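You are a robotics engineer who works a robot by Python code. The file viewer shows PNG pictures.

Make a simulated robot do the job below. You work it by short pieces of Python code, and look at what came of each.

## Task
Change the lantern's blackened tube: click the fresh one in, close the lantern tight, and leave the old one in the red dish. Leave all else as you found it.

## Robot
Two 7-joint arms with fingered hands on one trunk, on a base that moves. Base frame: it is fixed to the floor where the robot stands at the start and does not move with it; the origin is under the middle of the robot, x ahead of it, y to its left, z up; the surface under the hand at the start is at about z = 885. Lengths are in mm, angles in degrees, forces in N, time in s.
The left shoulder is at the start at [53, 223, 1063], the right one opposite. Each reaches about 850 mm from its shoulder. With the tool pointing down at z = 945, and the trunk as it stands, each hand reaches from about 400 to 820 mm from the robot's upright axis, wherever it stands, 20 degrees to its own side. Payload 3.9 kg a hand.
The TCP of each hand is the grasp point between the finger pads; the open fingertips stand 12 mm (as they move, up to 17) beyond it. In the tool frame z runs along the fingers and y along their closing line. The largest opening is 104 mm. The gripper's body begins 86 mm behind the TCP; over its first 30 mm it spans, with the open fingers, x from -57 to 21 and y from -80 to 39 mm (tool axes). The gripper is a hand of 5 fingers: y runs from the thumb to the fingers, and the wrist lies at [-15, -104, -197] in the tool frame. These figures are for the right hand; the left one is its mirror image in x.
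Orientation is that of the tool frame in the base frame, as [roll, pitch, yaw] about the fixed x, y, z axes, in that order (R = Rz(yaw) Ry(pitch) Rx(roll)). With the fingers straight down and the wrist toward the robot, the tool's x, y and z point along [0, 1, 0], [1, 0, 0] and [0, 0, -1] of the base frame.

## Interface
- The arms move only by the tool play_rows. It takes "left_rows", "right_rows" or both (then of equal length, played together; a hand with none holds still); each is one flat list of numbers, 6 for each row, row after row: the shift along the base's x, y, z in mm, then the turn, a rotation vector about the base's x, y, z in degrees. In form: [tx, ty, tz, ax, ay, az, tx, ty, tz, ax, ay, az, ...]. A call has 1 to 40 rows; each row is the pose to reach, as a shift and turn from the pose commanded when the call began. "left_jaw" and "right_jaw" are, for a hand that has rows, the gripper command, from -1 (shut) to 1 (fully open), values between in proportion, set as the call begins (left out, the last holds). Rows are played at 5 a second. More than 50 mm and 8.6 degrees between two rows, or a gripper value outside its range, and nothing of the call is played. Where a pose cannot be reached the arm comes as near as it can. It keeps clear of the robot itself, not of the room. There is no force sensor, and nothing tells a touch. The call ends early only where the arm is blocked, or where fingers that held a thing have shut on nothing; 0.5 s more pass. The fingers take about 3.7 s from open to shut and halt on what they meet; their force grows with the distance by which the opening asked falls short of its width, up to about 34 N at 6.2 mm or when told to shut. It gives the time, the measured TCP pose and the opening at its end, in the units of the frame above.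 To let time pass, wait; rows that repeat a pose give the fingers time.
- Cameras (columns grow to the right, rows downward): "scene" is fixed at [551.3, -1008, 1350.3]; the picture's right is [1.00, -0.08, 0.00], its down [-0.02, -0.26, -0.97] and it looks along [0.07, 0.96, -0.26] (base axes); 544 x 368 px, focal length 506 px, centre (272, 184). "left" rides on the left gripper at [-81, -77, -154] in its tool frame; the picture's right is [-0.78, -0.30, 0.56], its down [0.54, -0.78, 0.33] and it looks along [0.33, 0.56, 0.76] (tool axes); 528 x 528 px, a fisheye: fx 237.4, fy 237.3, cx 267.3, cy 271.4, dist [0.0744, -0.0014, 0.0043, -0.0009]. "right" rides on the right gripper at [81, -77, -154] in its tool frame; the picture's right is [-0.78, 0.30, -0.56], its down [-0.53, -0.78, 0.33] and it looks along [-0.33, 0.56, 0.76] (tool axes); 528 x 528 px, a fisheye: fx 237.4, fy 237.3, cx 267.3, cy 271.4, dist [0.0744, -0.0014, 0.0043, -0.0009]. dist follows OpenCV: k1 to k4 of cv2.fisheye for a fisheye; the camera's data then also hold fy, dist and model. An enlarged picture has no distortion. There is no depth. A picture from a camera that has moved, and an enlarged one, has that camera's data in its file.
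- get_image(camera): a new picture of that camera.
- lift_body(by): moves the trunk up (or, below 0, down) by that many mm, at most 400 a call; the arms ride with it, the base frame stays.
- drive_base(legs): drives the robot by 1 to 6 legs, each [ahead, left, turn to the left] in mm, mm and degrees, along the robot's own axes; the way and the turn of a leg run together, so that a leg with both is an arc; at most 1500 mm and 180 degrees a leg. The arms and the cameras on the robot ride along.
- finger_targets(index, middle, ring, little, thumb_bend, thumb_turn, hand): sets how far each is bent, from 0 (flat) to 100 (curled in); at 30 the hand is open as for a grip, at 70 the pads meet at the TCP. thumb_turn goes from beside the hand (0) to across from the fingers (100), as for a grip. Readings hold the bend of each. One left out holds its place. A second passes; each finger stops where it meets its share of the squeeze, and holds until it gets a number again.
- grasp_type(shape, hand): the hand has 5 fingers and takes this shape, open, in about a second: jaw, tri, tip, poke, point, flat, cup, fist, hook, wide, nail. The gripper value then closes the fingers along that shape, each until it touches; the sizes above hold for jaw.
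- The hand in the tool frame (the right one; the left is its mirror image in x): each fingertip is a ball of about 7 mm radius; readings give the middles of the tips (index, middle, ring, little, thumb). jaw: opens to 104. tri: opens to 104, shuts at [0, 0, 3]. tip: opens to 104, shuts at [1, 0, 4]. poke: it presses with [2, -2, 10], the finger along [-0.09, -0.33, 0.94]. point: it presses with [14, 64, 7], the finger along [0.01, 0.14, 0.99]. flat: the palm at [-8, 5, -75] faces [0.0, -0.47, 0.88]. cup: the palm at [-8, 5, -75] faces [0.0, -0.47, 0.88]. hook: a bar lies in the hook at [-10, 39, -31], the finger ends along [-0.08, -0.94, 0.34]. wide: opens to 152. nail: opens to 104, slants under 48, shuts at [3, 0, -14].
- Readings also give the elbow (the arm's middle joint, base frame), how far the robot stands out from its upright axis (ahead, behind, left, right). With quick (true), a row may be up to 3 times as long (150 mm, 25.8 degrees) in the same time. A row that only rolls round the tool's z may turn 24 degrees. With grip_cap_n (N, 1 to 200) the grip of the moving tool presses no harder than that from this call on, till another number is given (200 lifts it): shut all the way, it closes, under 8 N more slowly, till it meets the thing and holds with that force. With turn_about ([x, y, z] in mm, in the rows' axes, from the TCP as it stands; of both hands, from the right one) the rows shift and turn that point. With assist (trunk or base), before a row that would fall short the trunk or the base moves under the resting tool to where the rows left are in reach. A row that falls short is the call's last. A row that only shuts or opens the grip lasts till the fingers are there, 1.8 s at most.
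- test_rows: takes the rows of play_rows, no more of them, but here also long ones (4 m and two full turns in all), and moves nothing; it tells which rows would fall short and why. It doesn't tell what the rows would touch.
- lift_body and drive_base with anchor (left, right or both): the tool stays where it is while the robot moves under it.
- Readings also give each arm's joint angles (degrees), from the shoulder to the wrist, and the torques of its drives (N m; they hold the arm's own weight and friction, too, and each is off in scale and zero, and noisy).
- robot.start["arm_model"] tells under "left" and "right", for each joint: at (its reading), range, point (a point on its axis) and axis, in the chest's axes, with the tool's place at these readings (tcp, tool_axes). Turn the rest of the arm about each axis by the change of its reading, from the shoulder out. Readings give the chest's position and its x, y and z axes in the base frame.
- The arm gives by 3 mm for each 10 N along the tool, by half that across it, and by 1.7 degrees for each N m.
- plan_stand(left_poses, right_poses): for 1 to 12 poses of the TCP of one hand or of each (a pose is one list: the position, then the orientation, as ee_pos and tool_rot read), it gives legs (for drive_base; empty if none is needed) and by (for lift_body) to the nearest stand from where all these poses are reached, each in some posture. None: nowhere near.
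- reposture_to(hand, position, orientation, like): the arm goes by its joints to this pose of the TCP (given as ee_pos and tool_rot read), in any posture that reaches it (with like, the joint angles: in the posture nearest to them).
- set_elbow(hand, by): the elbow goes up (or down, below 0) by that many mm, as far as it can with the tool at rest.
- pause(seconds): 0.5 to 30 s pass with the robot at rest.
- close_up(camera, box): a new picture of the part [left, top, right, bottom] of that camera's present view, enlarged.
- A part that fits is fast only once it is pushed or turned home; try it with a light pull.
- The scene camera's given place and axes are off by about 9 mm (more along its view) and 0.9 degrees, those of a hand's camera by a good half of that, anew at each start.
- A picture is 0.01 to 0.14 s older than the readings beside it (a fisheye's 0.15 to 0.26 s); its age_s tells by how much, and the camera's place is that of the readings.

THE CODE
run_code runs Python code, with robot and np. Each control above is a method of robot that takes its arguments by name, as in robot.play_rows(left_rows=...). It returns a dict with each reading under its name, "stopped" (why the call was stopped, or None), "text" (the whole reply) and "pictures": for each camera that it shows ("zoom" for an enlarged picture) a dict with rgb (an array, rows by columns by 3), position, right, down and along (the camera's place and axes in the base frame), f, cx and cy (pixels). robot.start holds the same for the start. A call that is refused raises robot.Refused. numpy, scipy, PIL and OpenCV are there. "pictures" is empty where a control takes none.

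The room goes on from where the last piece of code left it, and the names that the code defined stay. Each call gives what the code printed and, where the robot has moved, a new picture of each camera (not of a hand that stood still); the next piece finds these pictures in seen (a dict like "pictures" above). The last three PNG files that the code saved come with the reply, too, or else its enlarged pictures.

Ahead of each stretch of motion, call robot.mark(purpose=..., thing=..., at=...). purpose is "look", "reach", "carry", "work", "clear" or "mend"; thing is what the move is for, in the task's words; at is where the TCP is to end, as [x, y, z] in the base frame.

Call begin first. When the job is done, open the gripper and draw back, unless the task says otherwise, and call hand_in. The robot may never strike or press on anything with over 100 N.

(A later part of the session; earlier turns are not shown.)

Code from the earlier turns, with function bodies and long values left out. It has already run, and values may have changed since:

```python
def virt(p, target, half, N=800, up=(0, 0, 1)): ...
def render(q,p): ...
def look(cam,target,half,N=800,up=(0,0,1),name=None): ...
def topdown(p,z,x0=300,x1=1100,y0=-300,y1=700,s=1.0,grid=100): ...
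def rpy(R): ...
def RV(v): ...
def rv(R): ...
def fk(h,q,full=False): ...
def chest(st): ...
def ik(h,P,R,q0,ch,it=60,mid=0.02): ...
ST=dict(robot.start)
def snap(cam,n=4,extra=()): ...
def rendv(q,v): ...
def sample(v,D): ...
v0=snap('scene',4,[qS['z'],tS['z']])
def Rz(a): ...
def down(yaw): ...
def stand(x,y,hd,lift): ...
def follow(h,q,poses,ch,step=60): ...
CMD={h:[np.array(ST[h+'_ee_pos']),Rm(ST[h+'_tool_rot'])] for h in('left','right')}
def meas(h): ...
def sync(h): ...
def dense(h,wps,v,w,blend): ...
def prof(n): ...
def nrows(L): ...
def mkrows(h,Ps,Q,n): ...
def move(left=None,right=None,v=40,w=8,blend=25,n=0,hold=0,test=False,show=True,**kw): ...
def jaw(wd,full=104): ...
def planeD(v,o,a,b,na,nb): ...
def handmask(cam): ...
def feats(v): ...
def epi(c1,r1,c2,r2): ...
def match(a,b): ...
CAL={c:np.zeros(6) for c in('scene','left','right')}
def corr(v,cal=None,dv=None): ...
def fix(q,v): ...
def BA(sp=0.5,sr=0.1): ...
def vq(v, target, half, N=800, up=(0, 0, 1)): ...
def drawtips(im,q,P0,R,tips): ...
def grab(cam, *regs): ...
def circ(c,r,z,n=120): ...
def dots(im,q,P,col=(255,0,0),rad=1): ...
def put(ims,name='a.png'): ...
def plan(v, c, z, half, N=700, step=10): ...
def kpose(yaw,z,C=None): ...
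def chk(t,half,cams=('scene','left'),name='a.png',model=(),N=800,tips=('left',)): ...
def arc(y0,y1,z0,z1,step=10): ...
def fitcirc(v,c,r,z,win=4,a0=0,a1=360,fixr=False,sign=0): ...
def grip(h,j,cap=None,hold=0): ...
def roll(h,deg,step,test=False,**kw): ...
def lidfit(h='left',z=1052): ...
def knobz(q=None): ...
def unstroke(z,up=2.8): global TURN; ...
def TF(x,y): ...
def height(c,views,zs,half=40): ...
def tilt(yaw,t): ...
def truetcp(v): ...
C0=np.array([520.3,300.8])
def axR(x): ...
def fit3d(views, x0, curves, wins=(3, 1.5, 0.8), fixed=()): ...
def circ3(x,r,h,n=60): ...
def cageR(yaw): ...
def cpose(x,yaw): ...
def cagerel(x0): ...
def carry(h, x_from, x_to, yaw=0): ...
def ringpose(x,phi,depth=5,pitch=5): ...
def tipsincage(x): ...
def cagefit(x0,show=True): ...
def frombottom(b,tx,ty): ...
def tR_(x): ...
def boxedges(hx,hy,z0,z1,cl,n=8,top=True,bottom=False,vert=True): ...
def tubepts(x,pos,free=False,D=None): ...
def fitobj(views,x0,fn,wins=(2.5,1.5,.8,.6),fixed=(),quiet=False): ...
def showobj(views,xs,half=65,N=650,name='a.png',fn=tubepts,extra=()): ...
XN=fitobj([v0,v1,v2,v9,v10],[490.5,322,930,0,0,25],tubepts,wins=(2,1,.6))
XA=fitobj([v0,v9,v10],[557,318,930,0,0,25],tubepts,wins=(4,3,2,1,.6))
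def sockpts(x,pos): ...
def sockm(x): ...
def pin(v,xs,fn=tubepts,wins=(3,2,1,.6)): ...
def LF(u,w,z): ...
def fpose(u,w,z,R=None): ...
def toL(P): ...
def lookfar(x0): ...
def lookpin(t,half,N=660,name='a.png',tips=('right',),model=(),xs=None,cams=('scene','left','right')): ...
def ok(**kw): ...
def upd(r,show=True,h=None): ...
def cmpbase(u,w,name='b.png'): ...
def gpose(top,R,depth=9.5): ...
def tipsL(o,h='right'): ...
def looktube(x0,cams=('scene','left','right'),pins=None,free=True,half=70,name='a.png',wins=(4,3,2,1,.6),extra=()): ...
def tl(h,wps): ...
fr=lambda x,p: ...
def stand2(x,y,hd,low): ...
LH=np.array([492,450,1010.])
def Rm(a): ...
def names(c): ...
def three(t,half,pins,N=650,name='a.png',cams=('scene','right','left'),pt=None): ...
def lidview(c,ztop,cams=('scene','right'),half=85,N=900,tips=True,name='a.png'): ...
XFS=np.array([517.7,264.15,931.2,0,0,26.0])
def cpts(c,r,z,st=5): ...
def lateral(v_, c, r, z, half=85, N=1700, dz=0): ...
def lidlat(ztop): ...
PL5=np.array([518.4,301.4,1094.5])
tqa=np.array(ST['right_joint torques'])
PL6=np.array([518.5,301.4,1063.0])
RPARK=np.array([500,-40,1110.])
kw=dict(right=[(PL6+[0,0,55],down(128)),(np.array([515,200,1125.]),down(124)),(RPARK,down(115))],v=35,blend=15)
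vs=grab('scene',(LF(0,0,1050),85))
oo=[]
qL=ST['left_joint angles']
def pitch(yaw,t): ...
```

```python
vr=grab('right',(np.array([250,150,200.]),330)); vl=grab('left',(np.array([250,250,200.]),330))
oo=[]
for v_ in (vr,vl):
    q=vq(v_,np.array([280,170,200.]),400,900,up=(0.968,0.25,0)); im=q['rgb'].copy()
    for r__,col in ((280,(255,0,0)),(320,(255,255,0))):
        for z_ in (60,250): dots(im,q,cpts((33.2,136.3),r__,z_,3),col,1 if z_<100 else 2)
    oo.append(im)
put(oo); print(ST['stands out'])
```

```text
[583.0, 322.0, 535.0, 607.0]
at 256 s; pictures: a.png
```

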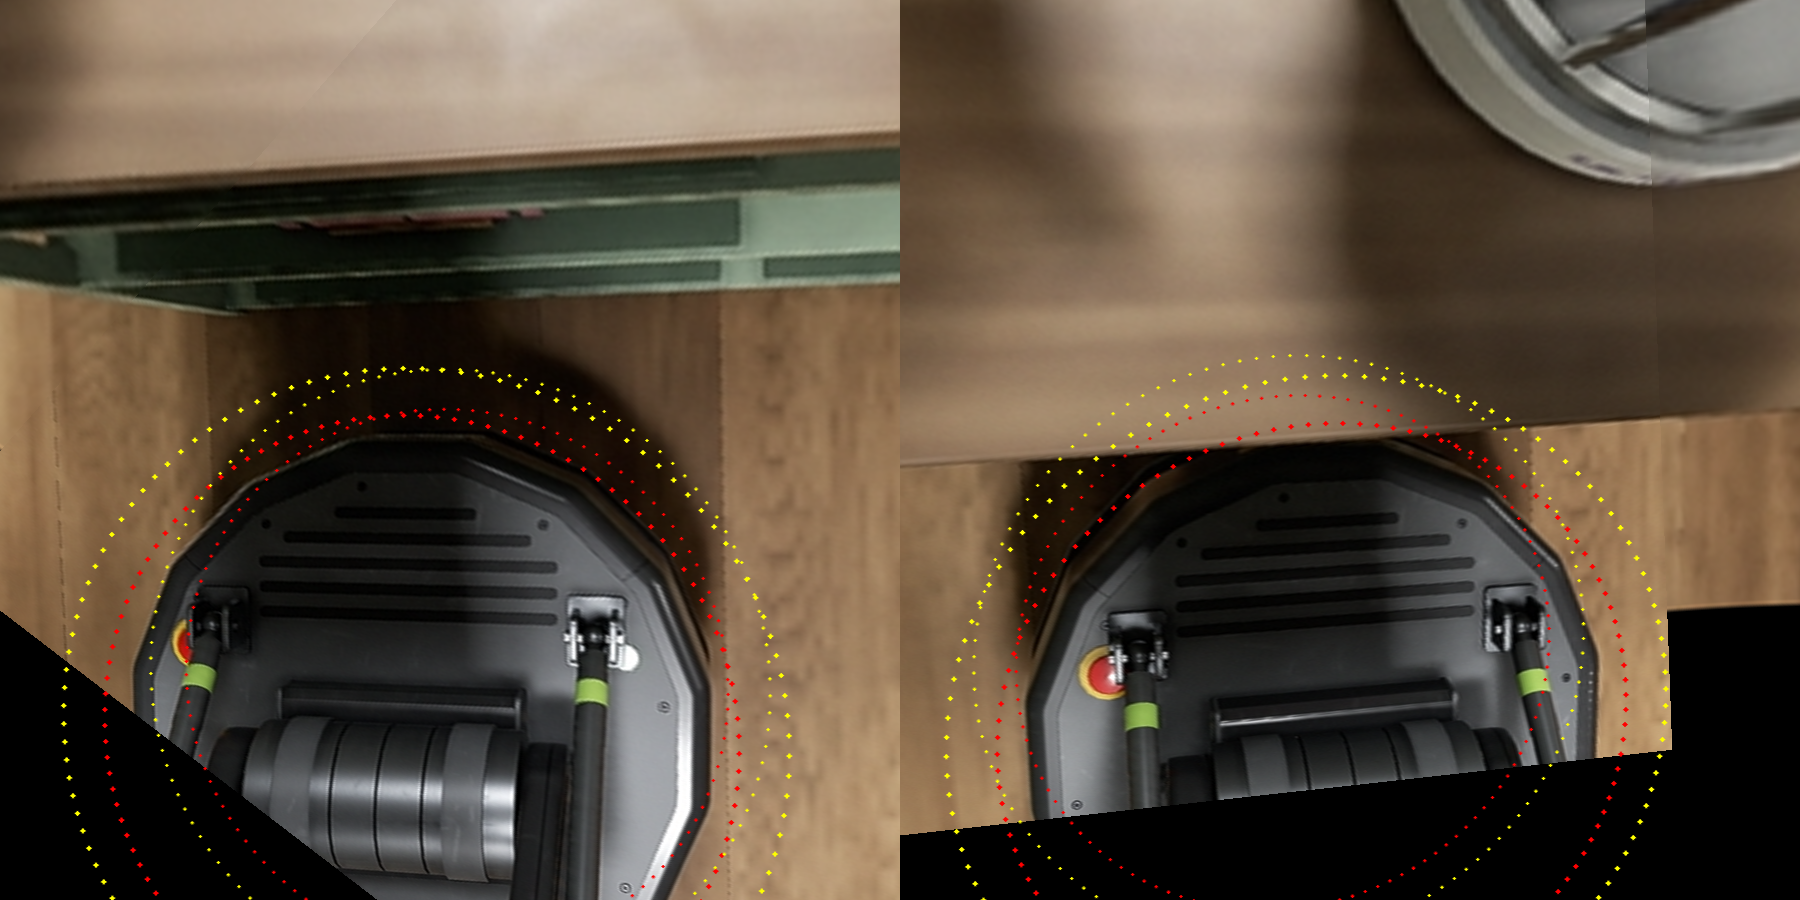

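```python
robot.mark(purpose='carry',thing='old blackened tube',at=[850.,505.,905.])
r=robot.drive_base(legs=[[45,15,-29]],anchor='left'); upd(r); print(r['text'][:600])
sync('left'); sync('right'); print(CMD['left'][0],rpy(CMD['left'][1]),CMD['right'][0],ST['robot x, y, heading'])
```

```text
t 260.8 stopped None
left [492.7, 444.4, 1009.0] [179.9, -0.3, 59.4] w 6.8 q [84.8, 103.4, -95.0, 129.6, 74.9, -45.2, 15.1] tq [3.55, 1.04, 6.06, 0.7, -0.13, 0.8, -0.04]
right [396.3, -230.3, 1110.1] [179.9, 0.0, 85.7] w 62.8 q [100.9, 78.1, -89.8, 127.6, -106.0, 68.7, -137.4] tq [6.02, -2.84, 7.87, -0.43, -0.35, -0.35, -0.04]
time: 260.8
left_ee_pos: [492.7, 444.4, 1009.0]
left_tool_rot: [179.9, -0.3, 59.4]
left_width: 6.8
left_shape: tri
left_bend: [67.0, 68.0, 100.0, 100.0, 66.0, 100.0]
left_fingertips: [[-9.1, 9.5, 4.1], [9.7, 9.0, 3.8], [25.3, -3.6, -64.9], [37.3, -5.6, -71.2], [-0.2, -12.7, 2.3]]
left_joint angles: [84.8, 103.4, -95.0, 129.6, 74.9, -45.2, 15.1]
left_joint torques: [3.55, 1.04, 6.06, 0.7, -0.13, 0.8, -0.04]
left_elbow: [175.6, 691.7, 1253.4]
right_ee_pos: [396.3, -230.3, 1110.1]
right_tool_rot: [179.9, 0.0, 85.7]
right_width: 62.8
right_shape: tri
right_bend: [46.0, 46.0, 95.0, 96.0, 46.0, 100.
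[ 492.7  444.4 1009. ] [179.9  -0.3  59.4] [ 396.3 -230.3 1110.1] [76.3, 154.0, -14.7]
at 261 s; pictures: scene, right
```

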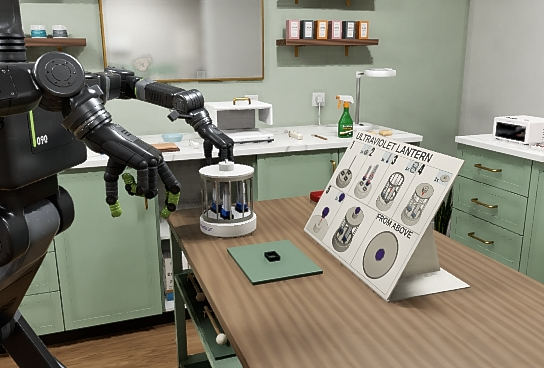

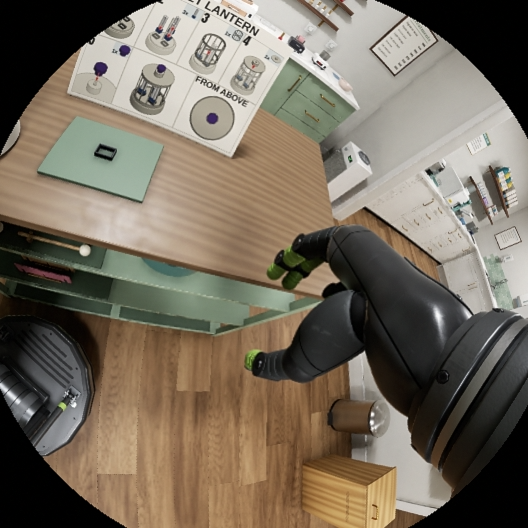

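```python
RD=pitch(110,15); PD=np.array([853,506,940.])
kw=dict(left=[(np.array([760,495,995.]),pitch(102,11)),(PD,RD)],v=32,w=6,blend=50)
ok(**kw); tl('left',[(np.array([760,495,995.]),pitch(102,11)),(PD,RD),(PD+[5,0,-40],RD)]); move(**kw)
vl=grab('left',(np.array([856,508,910.]),115)); vs=grab('scene',(np.array([820,508,950.]),115))
def rect(c,a,b,yaw,z,n=20):
    t=np.linspace(-1,1,n); P=np.r_[np.c_[t*a,0*t+b],np.c_[t*a,0*t-b],np.c_[0*t+a,t*b],np.c_[0*t-a,t*b]]
    return np.c_[P,0*P[:,0]]@Rz(yaw).T+[c[0],c[1],z]
oo=[]
for v_ in (vl,vs):
    q=vq(v_,np.array([856,508,920.]),115,900); im=q['rgb'].copy(); dots(im,q,rect((856,508),56,80,20,910),(255,255,0),1); oo.append(im)
put(oo)
```

```text
14 rows: every row is in reach
left fingertips at the last pose, as now bent (base frame): [[868.0, 501.0, 938.0], [862.0, 518.0, 938.0], [828.0, 522.0, 1002.0], [820.0, 532.0, 1007.0], [844.0, 502.0, 934.0]]
every row is in reach
left fingertips at the last pose, as now bent (base frame): [[873.0, 501.0, 898.0], [867.0, 518.0, 898.0], [833.0, 522.0, 962.0], [825.0, 532.0, 967.0], [849.0, 502.0, 894.0]]
  !! left joints allow a turn about the tool's z of [20.0, -50.0]
rows 14 t 264.0 stopped None
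left [853.8 505.3 938.5] [165.2, 0.1, 110.2] err [ 0.8 -0.7 -1.5] [-0.16  0.15  0.2 ] w 6.8 
  q [75.7, 48.2, -93.2, 49.9, 42.6, -38.3, 66.9] tq [16.88, 2.96, 4.63, -0.08, -0.57, 0.38, -0.02] 
  tips [[-9.1, 9.5, 4.1], [9.7, 9.0, 3.8], [25.3, -3.6, -64.9], [37.3, -5.6, -71.2], [-0.2, -12.7, 2.3]] [67.0, 68.0, 100.0, 100.0, 66.0, 100.0]
at 264 s; pictures: scene, left, a.png
```

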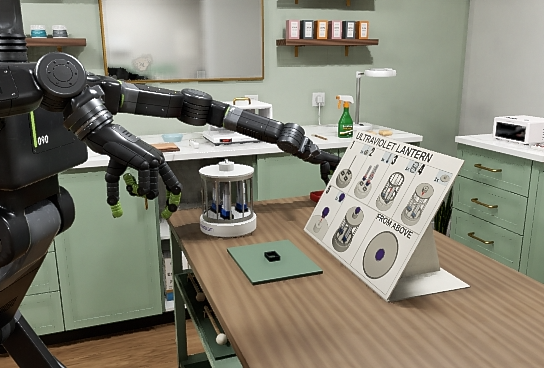

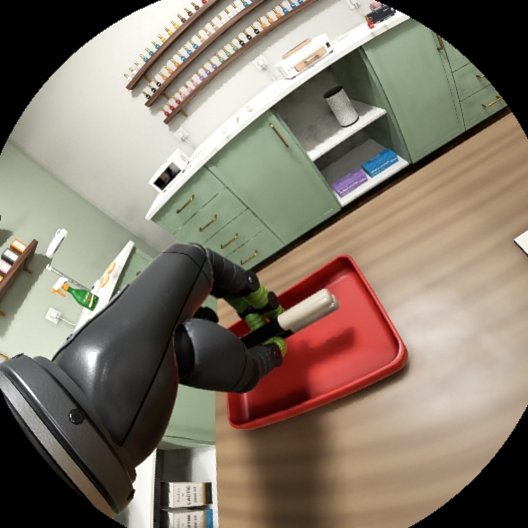

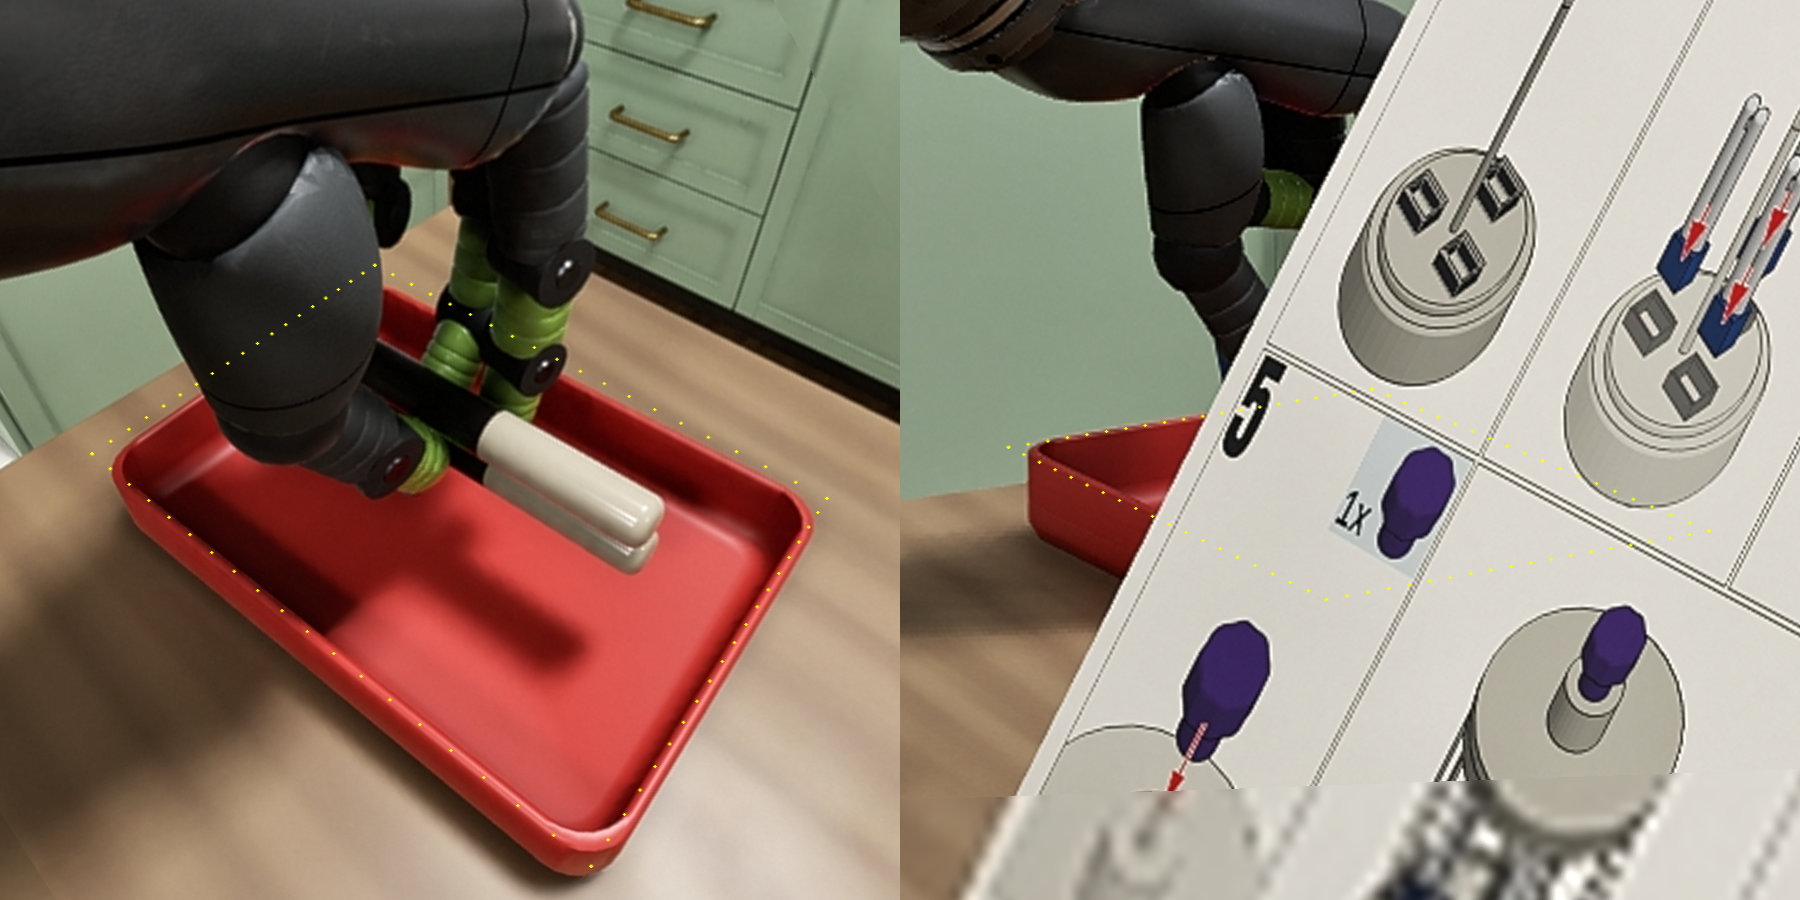

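```python
RD2=pitch(110,8); PD2=np.array([843,504,909.])
kw=dict(left=[(PD2+[0,0,8],RD2),(PD2,RD2)],v=6,w=3,blend=3)
ok(**kw); move(**kw)
t0=ST['left_joint torques'][0]
for k in range(3):
    move(left=[(CMD['left'][0]+[0,0,-1.5],RD2)],v=2,show=False)
    print(CMD['left'][0],ST['left_ee_pos'],ST['left_joint torques'])
    if ST['left_joint torques'][0]<t0-0.6: break
vl=grab('left',(np.array([846,504,905.]),90)); vs=grab('scene',(np.array([820,508,930.]),70))
put([vq(vl,np.array([846,504,905.]),85,900)['rgb'],vq(vs,np.array([820,508,930.]),65,900)['rgb']])
```

```text
7 rows: every row is in reach
left fingertips at the last pose, as now bent (base frame): [[857.0, 499.0, 906.0], [851.0, 516.0, 906.0], [825.0, 523.0, 973.0], [818.0, 533.0, 978.0], [834.0, 500.0, 904.0]]
  !! left joints allow a turn about the tool's z of [10.0, -40.0]
rows 7 t 265.9 stopped None
left [846.1 504.3 907.9] [171.9, -0.2, 110.2] err [ 3.1  0.3 -1.1] [ 0.22 -0.03  0.2 ] w 6.9 
  q [75.0, 44.7, -94.9, 42.4, 55.8, -37.8, 56.1] tq [18.16, 3.09, 4.25, -0.47, -0.49, 0.59, 0.0] 
  tips [[-9.1, 9.5, 4.1], [9.7, 9.0, 3.8], [25.3, -3.6, -64.9], [37.3, -5.6, -71.2], [-0.2, -12.7, 2.3]] [68.0, 68.0, 100.0, 100.0, 66.0, 100.0]
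  !! left joints allow a turn about the tool's z of [10.0, -40.0]
rows 1 t 266.4 stopped None
[843.  504.  907.5] [846.4, 504.7, 907.2] [17.75, 2.69, 4.24, -0.79, -0.48, 0.69, -0.01]
  !! left joints allow a turn about the tool's z of [10.0, -40.0]
rows 1 t 267.1 stopped None
[843. 504. 906.] [847.0, 503.7, 906.8] [17.76, 2.55, 4.14, -0.68, -0.43, 0.64, -0.06]
  !! left joints allow a turn about the tool's z of [10.0, -40.0]
rows 1 t 267.5 stopped None
[843.  504.  904.5] [846.8, 503.8, 906.8] [17.3, 2.49, 4.26, -1.04, -0.44, 0.68, -0.05]
at 268 s; pictures: scene, left, a.png
```

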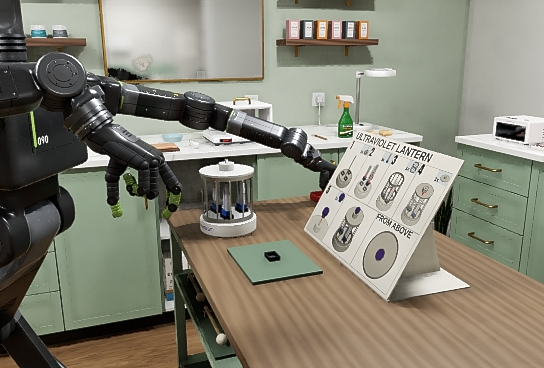

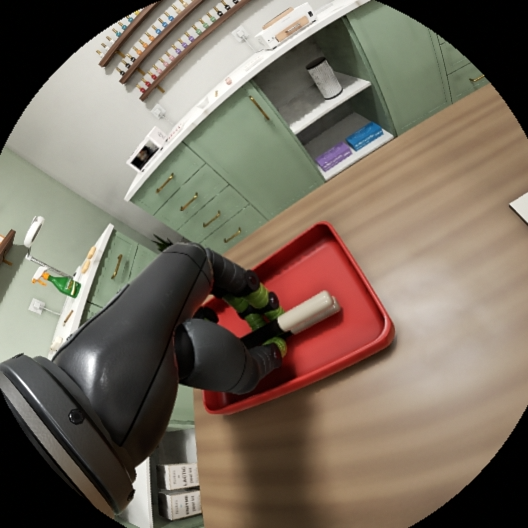

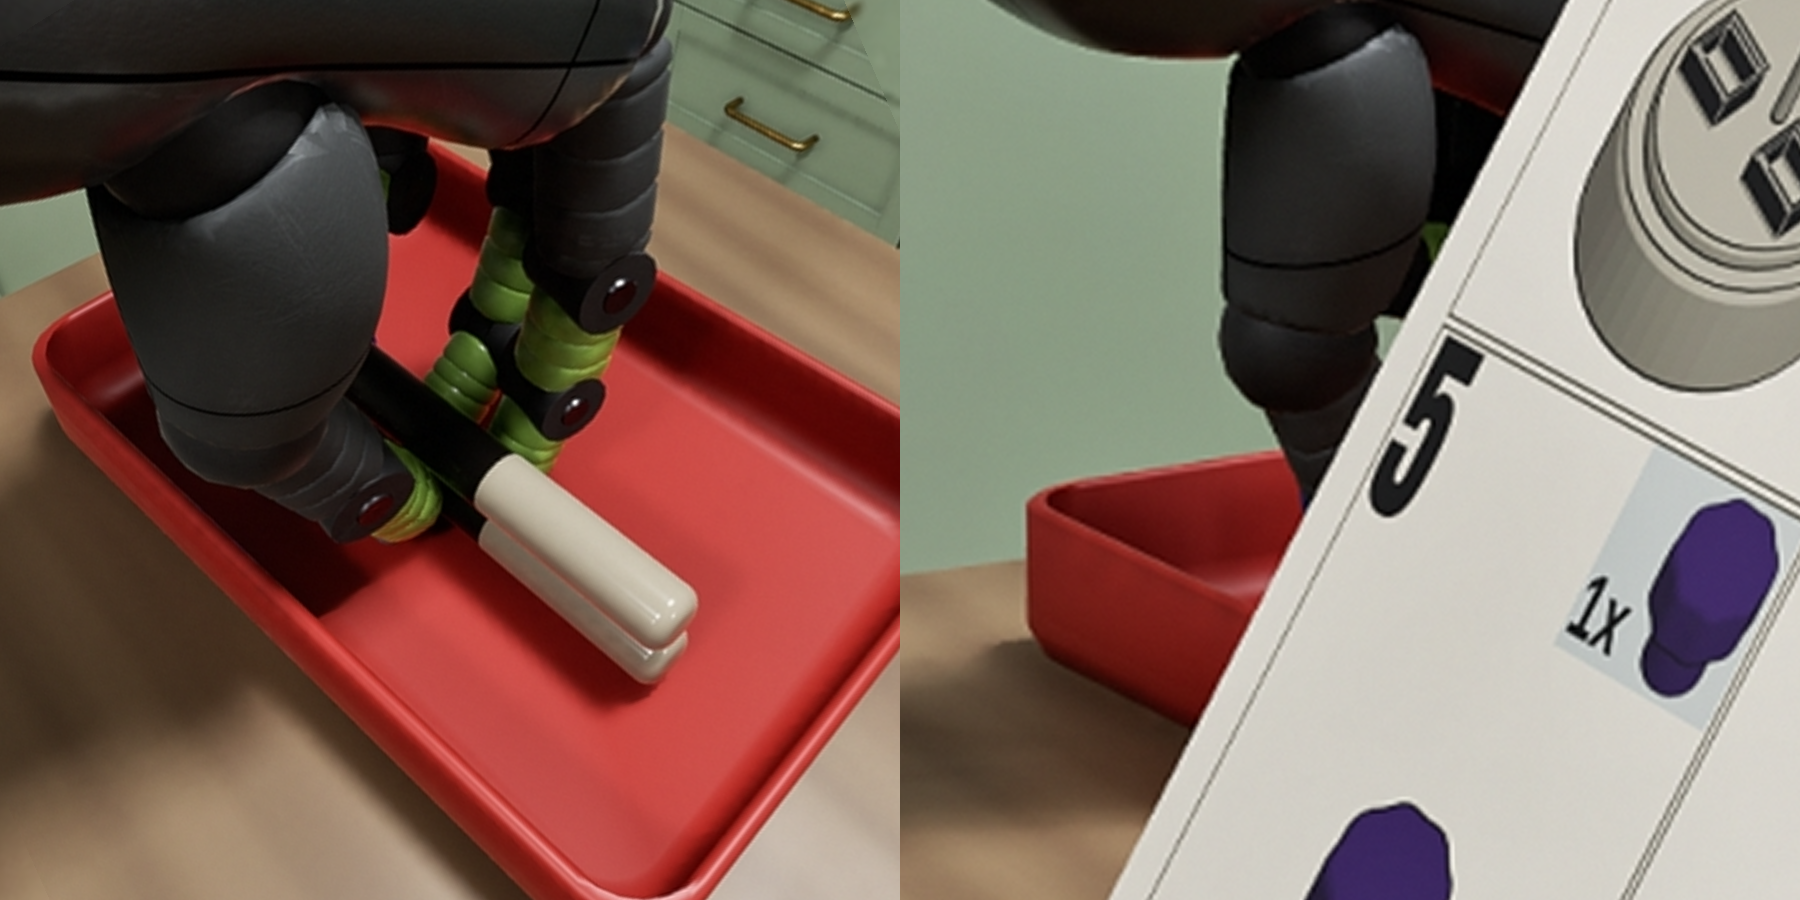

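```python
robot.mark(purpose='clear',thing='old blackened tube',at=[843.,504.,965.])
move(left=[(CMD['left'][0]+[0,0,1.0],RD2)],left_jaw=jaw(23),hold=4)
assert ST['left_width']>18
P_=CMD['left'][0].copy()
move(left=[(P_+[0,0,28],RD2),(P_+[-8,0,62],RD2)],v=10,blend=10)
vl=grab('left',(np.array([850,504,900.]),115))
put([vq(vl,np.array([850,504,900.]),110,900)['rgb']])
```

```text
!! left joints allow a turn about the tool's z of [10.0, -40.0]
rows 1 t 269.0 stopped None
left [847.  503.5 906.3] [171.9, -0.2, 110.1] err [ 4.  -0.5  0.8] [ 0.22 -0.03  0.1 ] w 23.1 
  q [74.7, 44.3, -94.8, 41.6, 55.8, -37.4, 56.0] tq [18.04, 3.16, 4.05, -0.6, -0.4, 0.57, -0.06] 
  tips [[-9.0, 18.7, 4.2], [9.1, 18.0, 4.1], [24.9, -6.6, -56.5], [36.5, -8.4, -62.6], [0.7, -20.1, 3.2]] [62.0, 61.0, 96.0, 97.0, 61.0, 100.0]
  !! left joints allow a turn about the tool's z of [20.0, -50.0]
rows 8 t 271.2 stopped None
left [836.6 502.6 967.4] [171.9, -0.2, 110.2] err [ 1.6 -1.4 -0.1] [ 0.22 -0.03  0.2 ] w 23.3 
  q [80.5, 50.6, -93.0, 53.4, 54.0, -46.0, 56.4] tq [17.74, 1.43, 5.34, -0.45, -0.37, 0.58, -0.09] 
  tips [[-9.0, 18.7, 4.2], [9.1, 18.0, 4.1], [24.8, -6.9, -56.9], [36.7, -8.0, -61.7], [0.7, -20.1, 3.2]] [62.0, 61.0, 95.0, 96.0, 61.0, 100.0]
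at 271 s; pictures: scene, left, a.png
```

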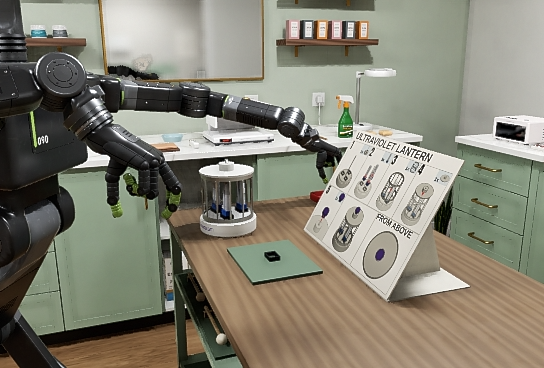

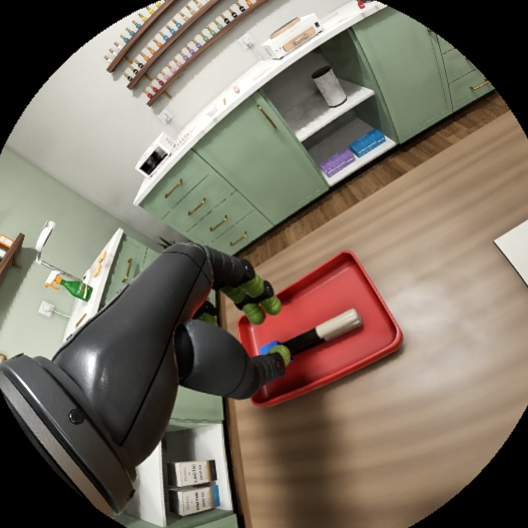

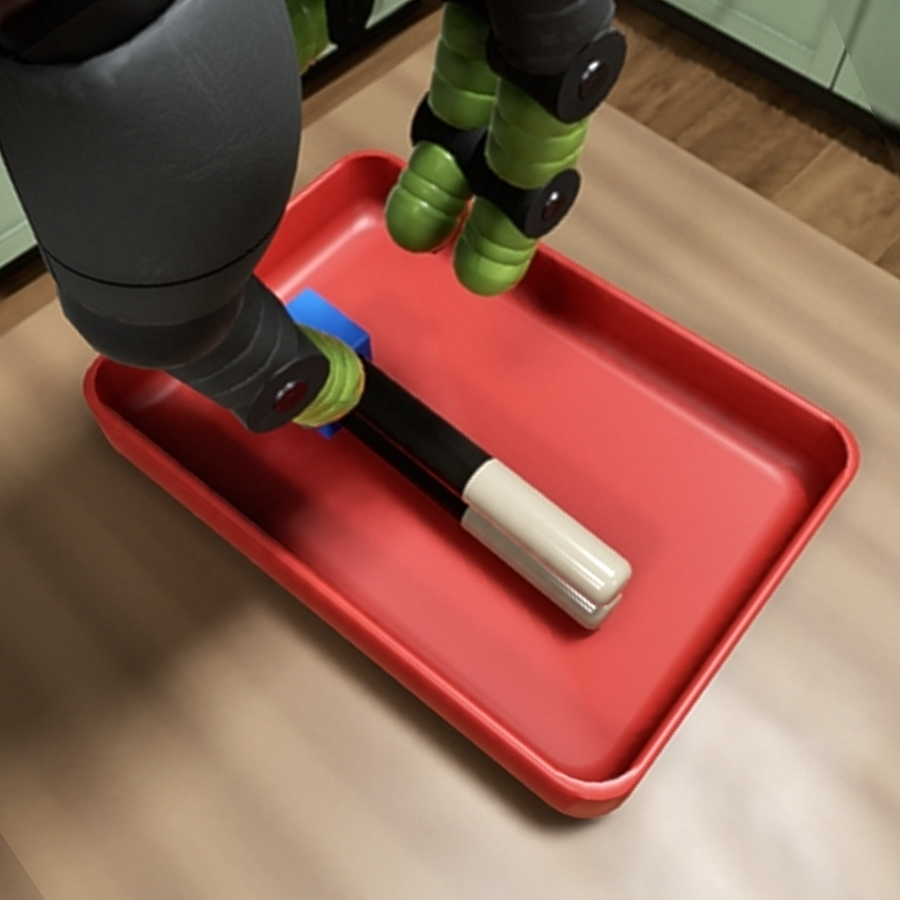

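```python
KG=np.array([505,441,910.3])
robot.mark(purpose='reach',thing='lantern knob',at=[float(a) for a in KG])
kw=dict(left=[(np.array([640,480,1000.]),pitch(76,3)),(KG+[0,0,70],down(60)),(KG+[0,0,35],down(60))],v=36,w=7,blend=30,left_jaw=jaw(58))
ok(**kw); move(**kw)
move(left=[(KG+[0,0,22],down(60))],v=7)
def octa(c,z,yaw,af=36,n=5):
    R_=af/2/np.cos(np.pi/8); a=np.radians(yaw+22.5+45*np.arange(9)); V=np.c_[R_*np.cos(a),R_*np.sin(a)]
    P=np.vstack([V[i]+(V[i+1]-V[i])*np.linspace(0,1,n,endpoint=False)[:,None] for i in range(8)])
    return np.c_[P+c[:2],np.full(len(P),z)]
vl=grab('left',(np.array([505,441,915.]),55),(LF(0,0,1000),110))
q=vq(vl,np.array([505,441,915.]),50,900); im=q['rgb'].copy(); dots(im,q,octa(KG,910.5,60),(255,255,0),2); drawtips(im,q,*meas('left'),np.array(ST['left_fingertips']))
pl=plan(vl,meas('left')[0][:2],911,40,900)
put([im,pl if isinstance(pl,np.ndarray) else pl['rgb']])
```

```text
12 rows: every row is in reach
left fingertips at the last pose, as now bent (base frame): [[519.0, 424.0, 941.0], [528.0, 439.0, 941.0], [514.0, 466.0, 1001.0], [519.0, 476.0, 1007.0], [490.0, 451.0, 942.0]]
  !! left joints allow a turn about the tool's z of [190.0, -140.0]
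rows 12 t 274.7 stopped None
left [508.9 442.7 946.5] [180.0, 0.0, 60.0] err [3.9 1.7 1.2] [0. 0. 0.] w 55.7 
  q [78.4, 97.3, -101.4, 124.0, 63.8, -34.8, 22.4] tq [4.33, 2.19, 5.62, 1.19, -0.16, 0.86, -0.11] 
  tips [[-9.1, 35.1, 3.5], [9.1, 36.1, 3.9], [24.8, -6.9, -56.9], [36.7, -8.0, -61.7], [-0.1, -37.0, 2.7]] [48.0, 48.0, 95.0, 96.0, 49.0, 100.0]
  !! left joints allow a turn about the tool's z of [0.0, -140.0]
rows 2 t 275.5 stopped None
left [506.8 441.3 932.4] [-179.8, 0.1, 59.9] err [1.8 0.3 0.1] [ 0.01  0.22 -0.1 ] w 55.7 
  q [77.2, 96.2, -102.9, 123.3, 60.5, -32.8, 24.9] tq [4.88, 3.3, 5.93, 1.51, -0.21, 0.81, 0.02] 
  tips [[-9.1, 35.1, 3.5], [9.1, 36.1, 3.9], [24.8, -6.9, -56.9], [36.7, -8.0, -61.7], [-0.1, -37.0, 2.7]] [48.0, 48.0, 95.0, 96.0, 49.0, 100.0]
at 275 s; pictures: scene, left, a.png
```

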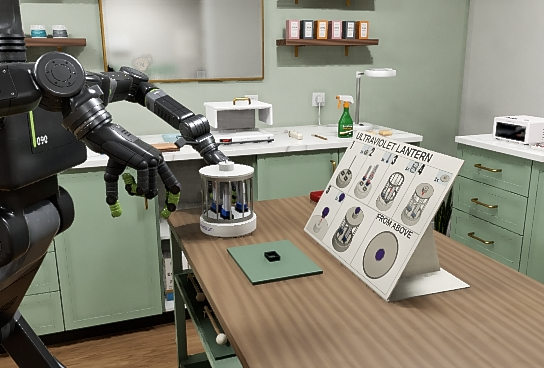

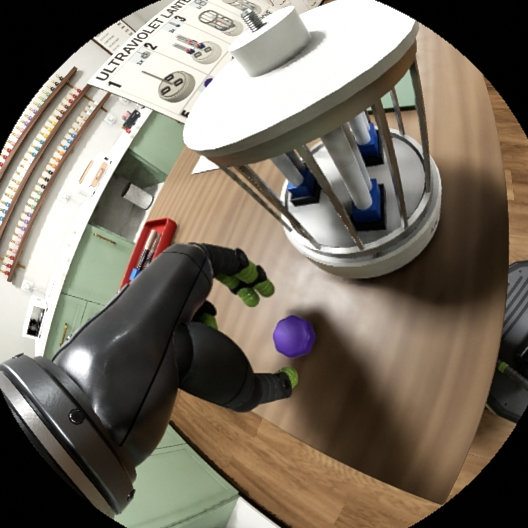

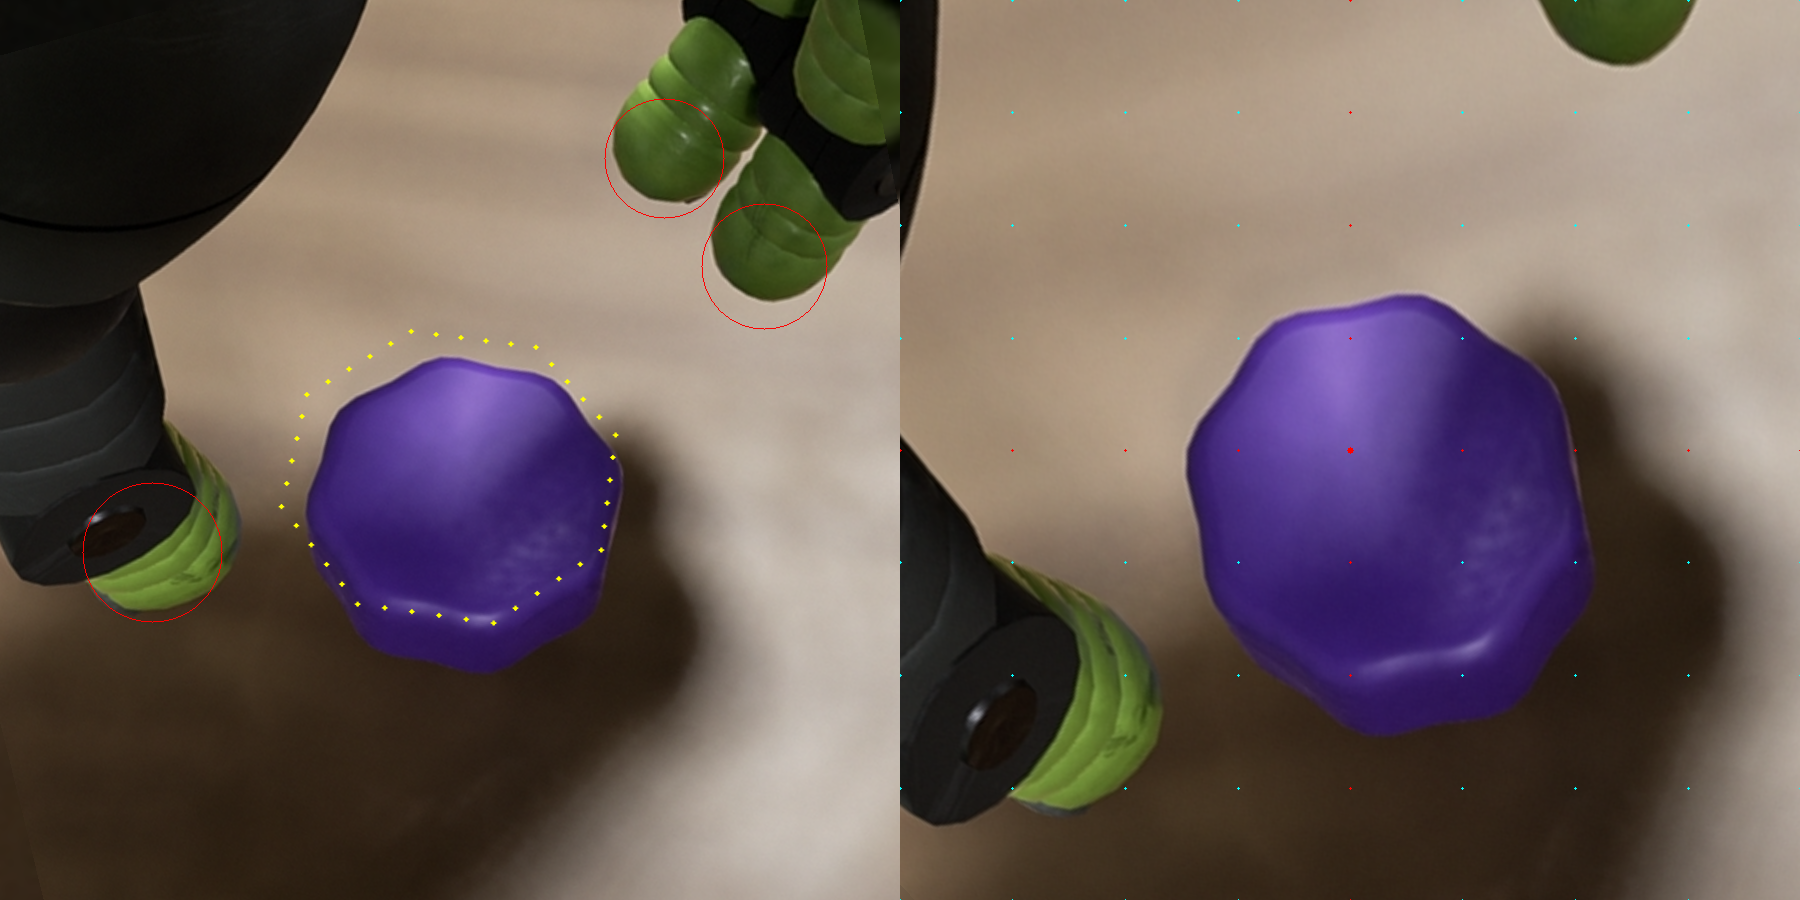

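```python
p=vl['p']; Rl=meas('left')[1]
print(np.array(p['position'])-Rl@np.array([-81,-77,-154.]),meas('left')[0])
r=robot.get_image(camera='left'); print([k for k in r if k!='pictures']); print(r.get('left_ee_pos'))
print(CAL)
c_,Q_=corr(vl); print(c_,p['position'])
pin(vl,[XN,XA,XFS]); print(truetcp(vl)[0])
q=vq(vl,LF(0,0,990),110,900); im=q['rgb'].copy()
for r__,z_ in ((70.9,1052),(20,1070),(4,1081)): dots(im,q,cpts(C0,r__,z_,5),(255,0,0),1)
for x_ in (XN,XA,XFS): dots(im,q,rect(x_[:2],8,14,26,953.2,8),(255,0,0),1)
q2=vq(vl,np.array([505,441,915.]),50,900); im2=q2['rgb'].copy(); dots(im2,q2,octa(KG,910,60,34),(255,255,0),2)
put([im,im2])
```

```text
[508.04 440.2  933.49] [506.8 441.3 932.4]
['stopped', 'text', 'taken']
None
{'scene': array([-4.14,  9.81,  0.51,  0.3 ,  0.41,  0.27]), 'left': array([-0.63, 14.46,  0.18,  0.28, -0.17,  0.12]), 'right': array([ 4.38, -1.81,  0.68,  0.17,  0.05,  0.23])}
[ 413.59  400.9  1087.67] [ 401.4  408.7 1087.9]
pinned left [-0.22  1.09  1.15]
[506.58 442.39 933.55]
at 275 s; pictures: a.png
```

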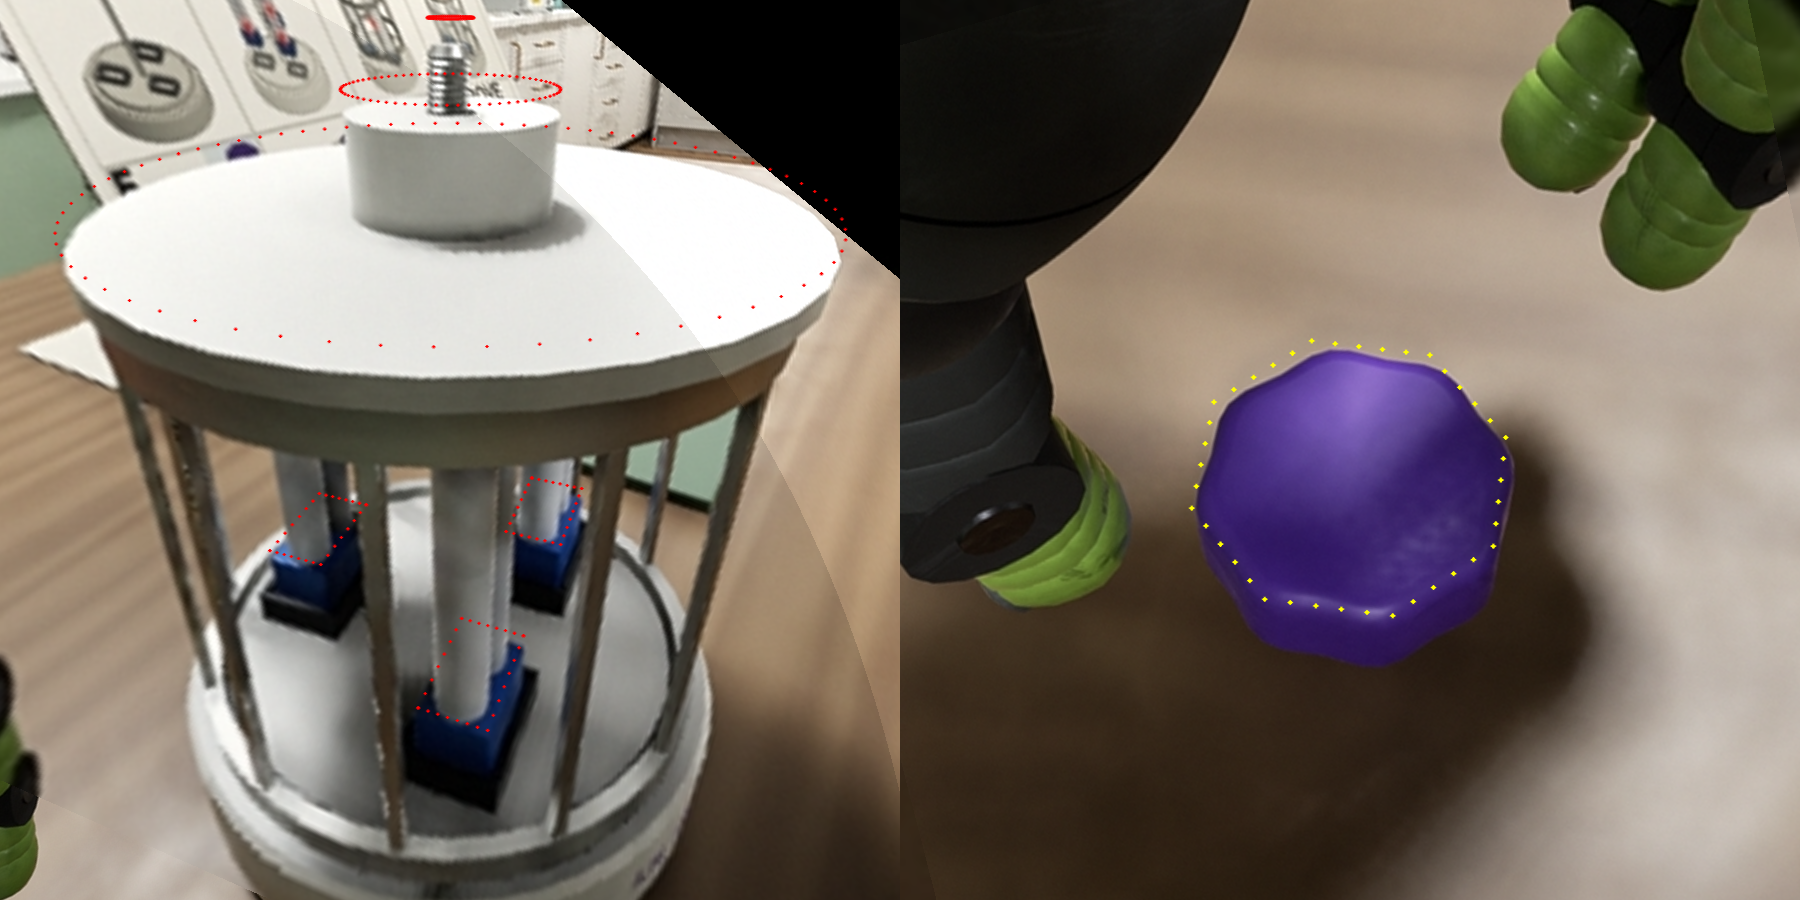

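```python
vl=grab('left',(np.array([505,441,915.]),55),(LF(0,0,950),70),(LF(0,0,1050),85))
p=vl['p']; print(np.array(p['position'])-Rl@np.array([-81,-77,-154.]), p.get('age_s'))
oo=[]
for t_,h_ in ((LF(0,0,1055),80),(LF(0,0,945),60)):
    q=vq(vl,t_,h_,900); im=q['rgb'].copy()
    for r__,z_ in ((70.9,1052),(20,1070),(4,1081)): dots(im,q,cpts(C0,r__,z_,5),(255,0,0),1)
    for x_ in (XN,XA,XFS): dots(im,q,rect(x_[:2],8,14,26,953.2,8),(255,0,0),1)
    oo.append(im)
put(oo)
```

```text
[508.04 440.2  933.49] 0.255
at 275 s; pictures: a.png
```

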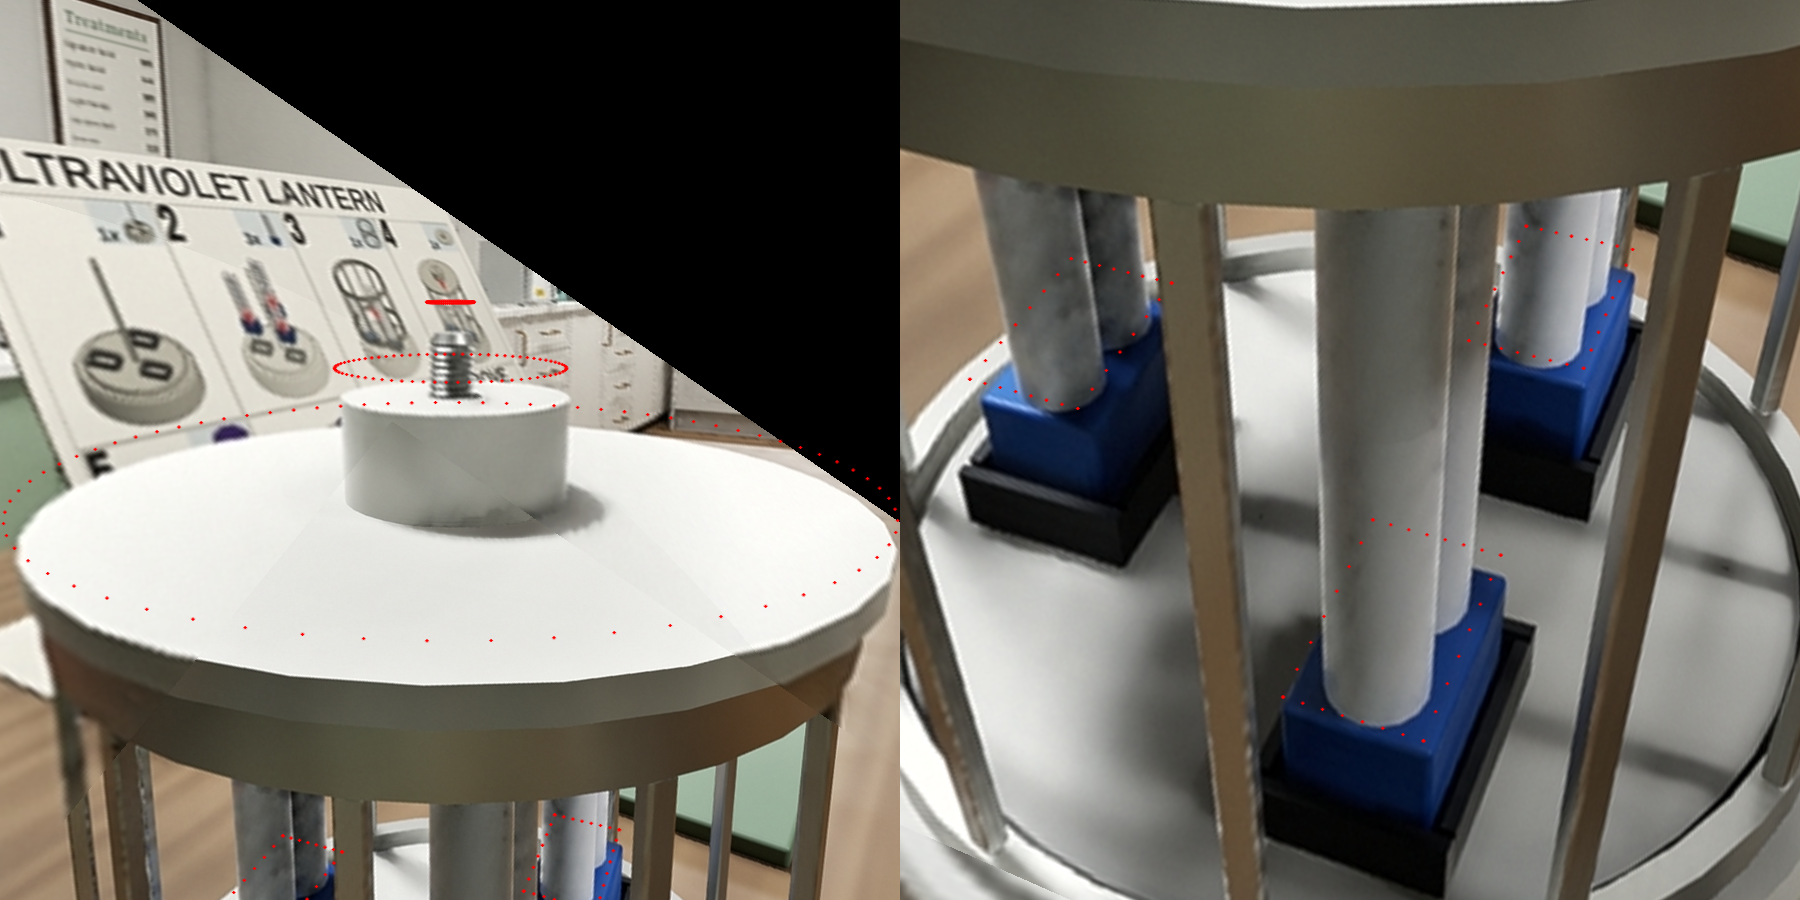

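```python
upd(robot.pause(seconds=0.5),h='left')
def camtcp(v_,h='left'):
    p=v_['p']; return np.array(p['position'])-meas(h)[1]@np.array([-81 if h=='left' else 81,-77,-154.])
vl=grab('left',(np.array([505,441,915.]),55),(LF(0,0,950),70),(LF(0,0,1050),85))
print(camtcp(vl), vl['p'].get('age_s'))
oo=[]
for t_,h_ in ((LF(0,0,1055),80),(LF(0,0,945),60)):
    q=vq(vl,t_,h_,650); im=q['rgb'].copy()
    for r__,z_ in ((70.9,1052),(20,1070),(4,1081)): dots(im,q,cpts(C0,r__,z_,5),(255,0,0),1)
    for x_ in (XN,XA,XFS): dots(im,q,rect(x_[:2],8,14,26,953.2,8),(255,0,0),1)
    oo.append(im)
q2=vq(vl,np.array([505,441,915.]),40,650); im2=q2['rgb'].copy(); dots(im2,q2,octa(camtcp(vl),910,60,34),(255,255,0),1); drawtips(im2,q2,camtcp(vl),meas('left')[1],np.array(ST['left_fingertips']))
put(oo+[im2])
```

```text
t 276.0 stopped None
left [506.7, 441.3, 932.8] [-179.8, 0.0, 59.9] w 55.7 q [77.2, 96.3, -102.9, 123.4, 60.5, -32.8, 24.9] tq [5.24, 3.37, 5.78, 1.44, -0.14, 0.77, -0.06]
[507.97 440.43 933.93] 0.229
at 276 s; pictures: scene, a.png
```

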